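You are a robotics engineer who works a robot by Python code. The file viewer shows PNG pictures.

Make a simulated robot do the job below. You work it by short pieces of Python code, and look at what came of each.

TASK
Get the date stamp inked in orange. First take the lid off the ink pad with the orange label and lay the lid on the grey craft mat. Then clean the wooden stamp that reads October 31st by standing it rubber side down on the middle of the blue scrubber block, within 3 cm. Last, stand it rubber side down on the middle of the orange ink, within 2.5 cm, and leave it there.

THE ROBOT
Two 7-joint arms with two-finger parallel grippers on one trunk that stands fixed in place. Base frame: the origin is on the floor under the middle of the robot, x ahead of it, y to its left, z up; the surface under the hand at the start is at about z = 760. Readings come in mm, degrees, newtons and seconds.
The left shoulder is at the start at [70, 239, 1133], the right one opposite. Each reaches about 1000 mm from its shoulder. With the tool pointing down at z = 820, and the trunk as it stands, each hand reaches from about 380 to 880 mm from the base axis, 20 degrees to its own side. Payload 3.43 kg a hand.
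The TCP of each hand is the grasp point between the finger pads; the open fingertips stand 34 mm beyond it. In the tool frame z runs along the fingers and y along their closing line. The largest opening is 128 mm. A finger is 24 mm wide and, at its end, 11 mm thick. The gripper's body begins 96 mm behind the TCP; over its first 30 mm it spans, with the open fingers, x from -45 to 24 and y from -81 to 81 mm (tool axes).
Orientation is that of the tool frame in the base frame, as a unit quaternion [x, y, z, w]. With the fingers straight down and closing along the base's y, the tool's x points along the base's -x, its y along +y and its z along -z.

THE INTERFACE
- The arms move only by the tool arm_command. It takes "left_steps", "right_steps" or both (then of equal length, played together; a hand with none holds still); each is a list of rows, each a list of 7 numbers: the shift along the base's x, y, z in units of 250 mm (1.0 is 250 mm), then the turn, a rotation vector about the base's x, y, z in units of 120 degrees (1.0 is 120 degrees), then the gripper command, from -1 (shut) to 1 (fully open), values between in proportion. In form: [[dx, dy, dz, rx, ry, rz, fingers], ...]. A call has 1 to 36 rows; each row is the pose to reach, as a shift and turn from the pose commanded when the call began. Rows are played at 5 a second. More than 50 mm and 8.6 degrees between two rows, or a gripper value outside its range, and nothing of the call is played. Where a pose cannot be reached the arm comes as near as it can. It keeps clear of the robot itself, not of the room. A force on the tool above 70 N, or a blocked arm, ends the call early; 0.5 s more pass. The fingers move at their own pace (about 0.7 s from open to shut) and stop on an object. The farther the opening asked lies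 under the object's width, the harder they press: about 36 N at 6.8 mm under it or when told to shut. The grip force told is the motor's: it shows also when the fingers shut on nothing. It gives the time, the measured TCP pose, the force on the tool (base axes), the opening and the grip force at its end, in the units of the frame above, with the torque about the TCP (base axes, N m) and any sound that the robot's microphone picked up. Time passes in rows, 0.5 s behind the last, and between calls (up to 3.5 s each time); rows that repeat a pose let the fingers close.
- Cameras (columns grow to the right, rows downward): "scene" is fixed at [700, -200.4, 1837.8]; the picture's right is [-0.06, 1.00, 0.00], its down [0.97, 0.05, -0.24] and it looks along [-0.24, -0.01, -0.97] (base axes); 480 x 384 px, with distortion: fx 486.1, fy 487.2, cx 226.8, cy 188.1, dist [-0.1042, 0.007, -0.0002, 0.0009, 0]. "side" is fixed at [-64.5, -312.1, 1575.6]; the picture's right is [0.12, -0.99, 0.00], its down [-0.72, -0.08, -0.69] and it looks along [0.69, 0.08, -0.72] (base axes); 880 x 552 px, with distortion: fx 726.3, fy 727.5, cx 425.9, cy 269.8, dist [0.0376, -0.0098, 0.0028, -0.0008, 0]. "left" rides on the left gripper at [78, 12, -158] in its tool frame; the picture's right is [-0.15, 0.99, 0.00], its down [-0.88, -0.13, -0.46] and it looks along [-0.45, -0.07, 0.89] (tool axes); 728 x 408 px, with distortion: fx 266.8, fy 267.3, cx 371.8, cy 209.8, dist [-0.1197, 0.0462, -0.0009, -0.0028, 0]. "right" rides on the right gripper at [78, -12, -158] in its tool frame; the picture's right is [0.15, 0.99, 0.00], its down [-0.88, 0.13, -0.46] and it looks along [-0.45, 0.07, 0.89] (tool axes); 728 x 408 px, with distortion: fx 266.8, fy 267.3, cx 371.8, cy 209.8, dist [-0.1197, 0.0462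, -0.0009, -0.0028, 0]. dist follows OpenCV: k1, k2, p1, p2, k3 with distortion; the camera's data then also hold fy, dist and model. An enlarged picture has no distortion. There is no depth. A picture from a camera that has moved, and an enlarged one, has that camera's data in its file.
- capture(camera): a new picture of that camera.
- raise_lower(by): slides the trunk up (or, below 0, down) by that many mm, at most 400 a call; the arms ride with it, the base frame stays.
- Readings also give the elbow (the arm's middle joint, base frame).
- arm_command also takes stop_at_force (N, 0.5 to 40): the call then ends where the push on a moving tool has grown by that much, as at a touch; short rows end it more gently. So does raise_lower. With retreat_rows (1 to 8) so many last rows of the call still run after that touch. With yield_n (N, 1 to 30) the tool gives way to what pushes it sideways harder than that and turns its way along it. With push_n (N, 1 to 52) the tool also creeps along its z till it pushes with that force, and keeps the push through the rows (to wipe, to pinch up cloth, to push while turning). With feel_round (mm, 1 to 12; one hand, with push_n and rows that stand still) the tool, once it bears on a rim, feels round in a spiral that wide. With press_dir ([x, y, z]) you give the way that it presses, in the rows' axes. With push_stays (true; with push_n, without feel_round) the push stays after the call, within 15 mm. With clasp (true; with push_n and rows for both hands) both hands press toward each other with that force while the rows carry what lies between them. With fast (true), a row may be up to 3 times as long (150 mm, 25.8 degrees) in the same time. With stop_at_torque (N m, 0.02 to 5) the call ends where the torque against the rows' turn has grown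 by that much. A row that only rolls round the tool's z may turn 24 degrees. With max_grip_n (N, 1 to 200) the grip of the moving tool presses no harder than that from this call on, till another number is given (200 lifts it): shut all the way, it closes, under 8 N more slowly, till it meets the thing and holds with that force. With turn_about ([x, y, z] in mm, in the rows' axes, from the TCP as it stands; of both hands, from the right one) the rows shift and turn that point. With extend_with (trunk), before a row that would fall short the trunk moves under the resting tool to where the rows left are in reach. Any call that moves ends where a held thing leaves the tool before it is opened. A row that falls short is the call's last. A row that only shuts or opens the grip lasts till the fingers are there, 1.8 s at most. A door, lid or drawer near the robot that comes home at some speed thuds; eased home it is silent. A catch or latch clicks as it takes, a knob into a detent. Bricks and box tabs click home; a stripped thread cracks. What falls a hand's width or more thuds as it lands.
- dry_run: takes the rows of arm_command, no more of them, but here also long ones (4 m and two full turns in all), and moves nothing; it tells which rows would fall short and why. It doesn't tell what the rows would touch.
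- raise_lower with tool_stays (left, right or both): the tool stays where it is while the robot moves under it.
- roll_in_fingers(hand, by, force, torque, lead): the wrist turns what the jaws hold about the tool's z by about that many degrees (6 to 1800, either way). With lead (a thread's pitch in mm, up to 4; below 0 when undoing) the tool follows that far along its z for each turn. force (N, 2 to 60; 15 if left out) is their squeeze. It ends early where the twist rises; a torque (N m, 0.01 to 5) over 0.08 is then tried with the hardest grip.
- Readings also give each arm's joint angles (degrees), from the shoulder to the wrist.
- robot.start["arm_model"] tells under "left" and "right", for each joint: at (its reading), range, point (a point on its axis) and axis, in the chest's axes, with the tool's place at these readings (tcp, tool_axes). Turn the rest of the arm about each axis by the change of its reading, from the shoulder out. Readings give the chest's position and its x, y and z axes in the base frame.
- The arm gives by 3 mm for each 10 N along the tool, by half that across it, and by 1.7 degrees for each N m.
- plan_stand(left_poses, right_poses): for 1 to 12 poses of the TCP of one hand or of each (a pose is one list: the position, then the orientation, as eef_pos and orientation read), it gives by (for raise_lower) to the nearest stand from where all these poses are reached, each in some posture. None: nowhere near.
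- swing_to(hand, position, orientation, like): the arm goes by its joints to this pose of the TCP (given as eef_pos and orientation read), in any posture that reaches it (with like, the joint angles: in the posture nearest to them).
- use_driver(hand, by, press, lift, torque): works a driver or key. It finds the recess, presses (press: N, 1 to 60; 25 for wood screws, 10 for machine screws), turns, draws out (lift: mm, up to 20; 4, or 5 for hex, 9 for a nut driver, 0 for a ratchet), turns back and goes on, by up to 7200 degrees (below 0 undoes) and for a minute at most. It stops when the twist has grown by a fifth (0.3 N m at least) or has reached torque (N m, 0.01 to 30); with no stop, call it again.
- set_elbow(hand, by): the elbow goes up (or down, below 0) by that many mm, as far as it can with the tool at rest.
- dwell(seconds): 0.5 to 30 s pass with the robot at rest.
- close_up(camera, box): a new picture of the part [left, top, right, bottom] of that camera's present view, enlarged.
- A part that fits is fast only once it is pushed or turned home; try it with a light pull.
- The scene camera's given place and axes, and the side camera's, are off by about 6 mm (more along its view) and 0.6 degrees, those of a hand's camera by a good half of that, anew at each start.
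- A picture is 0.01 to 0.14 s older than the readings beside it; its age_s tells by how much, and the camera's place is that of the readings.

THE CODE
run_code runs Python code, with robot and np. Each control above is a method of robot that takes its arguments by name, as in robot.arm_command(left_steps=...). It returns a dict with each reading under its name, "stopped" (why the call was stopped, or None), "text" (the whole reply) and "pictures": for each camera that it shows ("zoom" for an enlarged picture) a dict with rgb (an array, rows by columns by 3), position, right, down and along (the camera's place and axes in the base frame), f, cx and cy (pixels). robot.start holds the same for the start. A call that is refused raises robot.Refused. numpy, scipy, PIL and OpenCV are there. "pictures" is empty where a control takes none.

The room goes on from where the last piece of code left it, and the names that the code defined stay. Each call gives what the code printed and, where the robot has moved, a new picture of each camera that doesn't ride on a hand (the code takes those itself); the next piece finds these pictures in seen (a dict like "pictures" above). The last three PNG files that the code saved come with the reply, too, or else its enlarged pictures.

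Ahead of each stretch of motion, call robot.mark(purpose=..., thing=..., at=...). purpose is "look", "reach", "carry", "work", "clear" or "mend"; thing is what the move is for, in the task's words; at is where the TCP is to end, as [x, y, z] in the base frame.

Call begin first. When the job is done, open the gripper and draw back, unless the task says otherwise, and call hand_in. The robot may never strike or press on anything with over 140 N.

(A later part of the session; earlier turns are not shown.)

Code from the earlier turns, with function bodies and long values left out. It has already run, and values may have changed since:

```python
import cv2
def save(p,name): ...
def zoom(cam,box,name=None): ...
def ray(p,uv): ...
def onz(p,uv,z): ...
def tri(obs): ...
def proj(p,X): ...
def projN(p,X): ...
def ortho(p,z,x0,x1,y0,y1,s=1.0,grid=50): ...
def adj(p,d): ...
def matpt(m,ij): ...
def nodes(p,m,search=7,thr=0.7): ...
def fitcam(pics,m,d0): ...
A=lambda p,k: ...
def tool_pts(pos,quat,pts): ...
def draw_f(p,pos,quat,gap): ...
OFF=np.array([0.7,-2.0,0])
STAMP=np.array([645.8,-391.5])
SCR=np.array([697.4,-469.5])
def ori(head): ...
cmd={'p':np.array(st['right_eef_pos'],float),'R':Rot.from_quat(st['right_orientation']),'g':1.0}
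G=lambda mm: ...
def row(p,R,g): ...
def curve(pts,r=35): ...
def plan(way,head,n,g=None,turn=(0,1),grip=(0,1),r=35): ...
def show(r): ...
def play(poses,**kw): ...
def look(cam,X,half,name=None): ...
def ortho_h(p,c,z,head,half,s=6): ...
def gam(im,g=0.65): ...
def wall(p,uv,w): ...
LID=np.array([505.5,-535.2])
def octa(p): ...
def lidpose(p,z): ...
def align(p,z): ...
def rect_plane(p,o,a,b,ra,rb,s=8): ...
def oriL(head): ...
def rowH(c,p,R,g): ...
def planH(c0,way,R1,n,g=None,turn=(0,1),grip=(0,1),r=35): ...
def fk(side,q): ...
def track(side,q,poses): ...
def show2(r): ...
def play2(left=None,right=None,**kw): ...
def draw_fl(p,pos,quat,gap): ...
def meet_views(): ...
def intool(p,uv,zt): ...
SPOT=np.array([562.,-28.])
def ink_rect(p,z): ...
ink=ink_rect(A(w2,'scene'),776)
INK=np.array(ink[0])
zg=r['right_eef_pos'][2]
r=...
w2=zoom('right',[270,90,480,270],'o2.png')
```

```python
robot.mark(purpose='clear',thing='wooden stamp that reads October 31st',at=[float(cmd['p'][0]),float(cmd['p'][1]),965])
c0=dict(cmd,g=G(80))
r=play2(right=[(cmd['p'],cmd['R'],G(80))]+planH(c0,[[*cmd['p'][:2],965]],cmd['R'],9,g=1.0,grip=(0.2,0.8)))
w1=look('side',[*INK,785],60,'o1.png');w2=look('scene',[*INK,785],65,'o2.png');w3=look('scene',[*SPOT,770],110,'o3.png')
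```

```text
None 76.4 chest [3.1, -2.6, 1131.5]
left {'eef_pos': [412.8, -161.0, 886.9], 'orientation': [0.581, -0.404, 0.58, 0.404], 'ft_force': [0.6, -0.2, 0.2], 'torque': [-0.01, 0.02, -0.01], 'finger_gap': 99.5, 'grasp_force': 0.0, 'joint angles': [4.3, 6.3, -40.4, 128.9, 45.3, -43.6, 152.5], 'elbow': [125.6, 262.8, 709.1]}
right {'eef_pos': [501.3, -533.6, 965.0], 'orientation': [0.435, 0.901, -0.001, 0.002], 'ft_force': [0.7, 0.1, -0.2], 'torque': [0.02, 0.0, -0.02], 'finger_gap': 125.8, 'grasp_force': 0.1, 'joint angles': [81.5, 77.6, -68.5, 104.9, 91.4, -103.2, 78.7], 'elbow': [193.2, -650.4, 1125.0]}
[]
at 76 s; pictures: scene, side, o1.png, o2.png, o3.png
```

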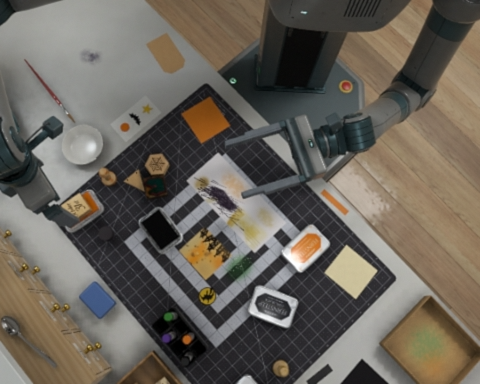

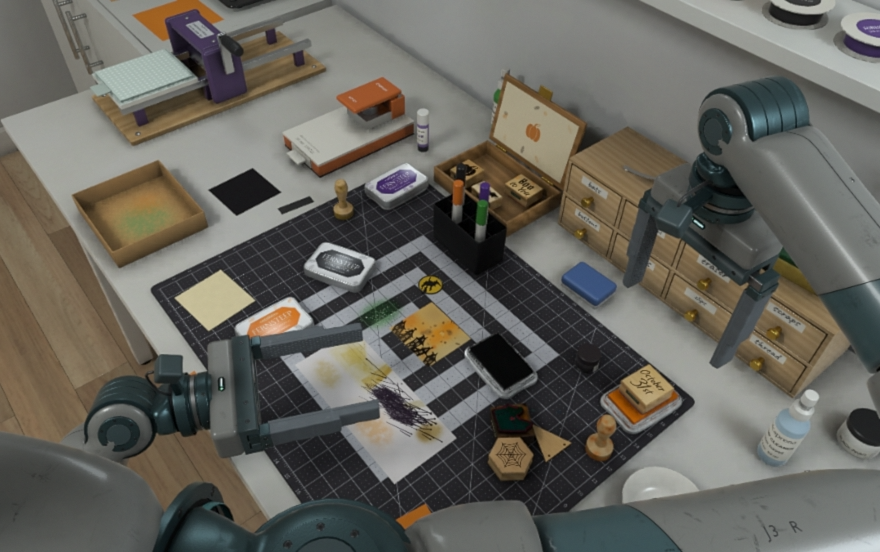

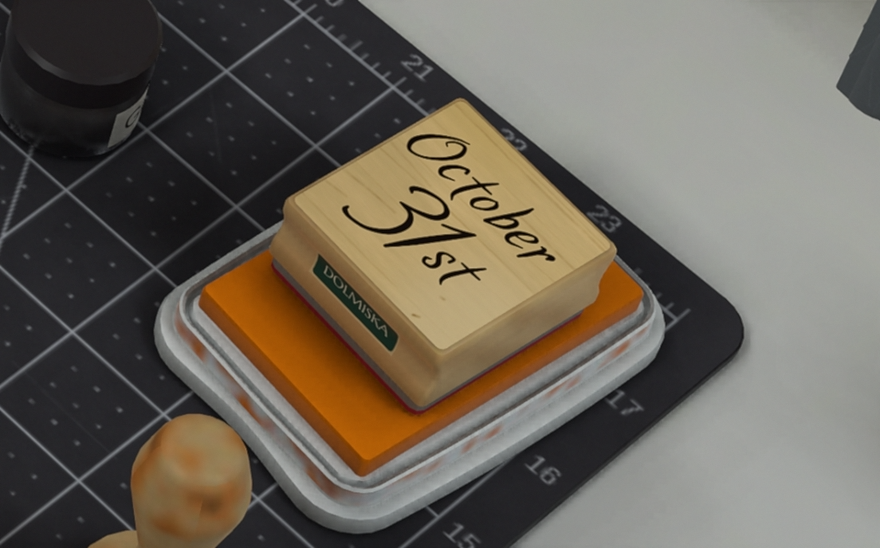

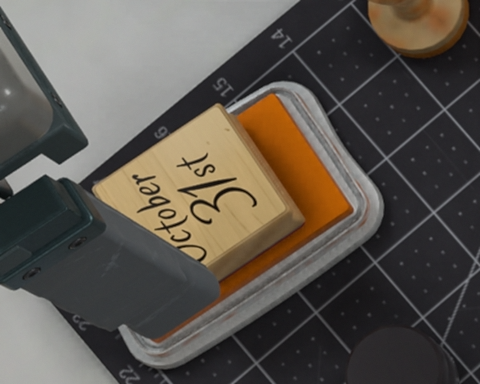

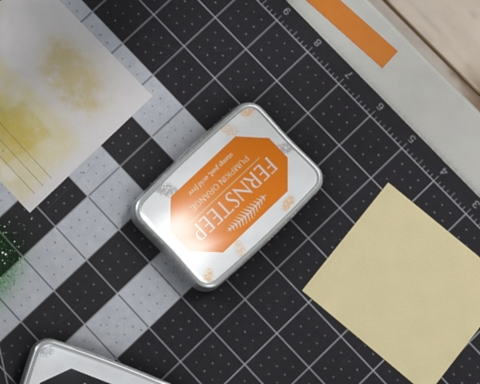

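```python
p=A(w1,'side')
sc_=np.mean([onz(p,u,801.3) for u in ((462,96),(617,248),(441,350),(292,197))],0);ic=np.mean([onz(p,u,777.3) for u in ((200,286),(644,290))],0)
print(sc_,ic,np.linalg.norm((sc_-ic)[:2]),'pad moved',np.linalg.norm(ic[:2]-[504.4,-533.5]))
```

```text
[ 502.1 -531.1  801.3] [ 502.1 -530.2  777.3] 0.9520900006764689 pad moved 4.052443595516574
at 76 s; pictures: none, as the robot has not moved
```

Request:
hand_in()

```text
Handed in.
```

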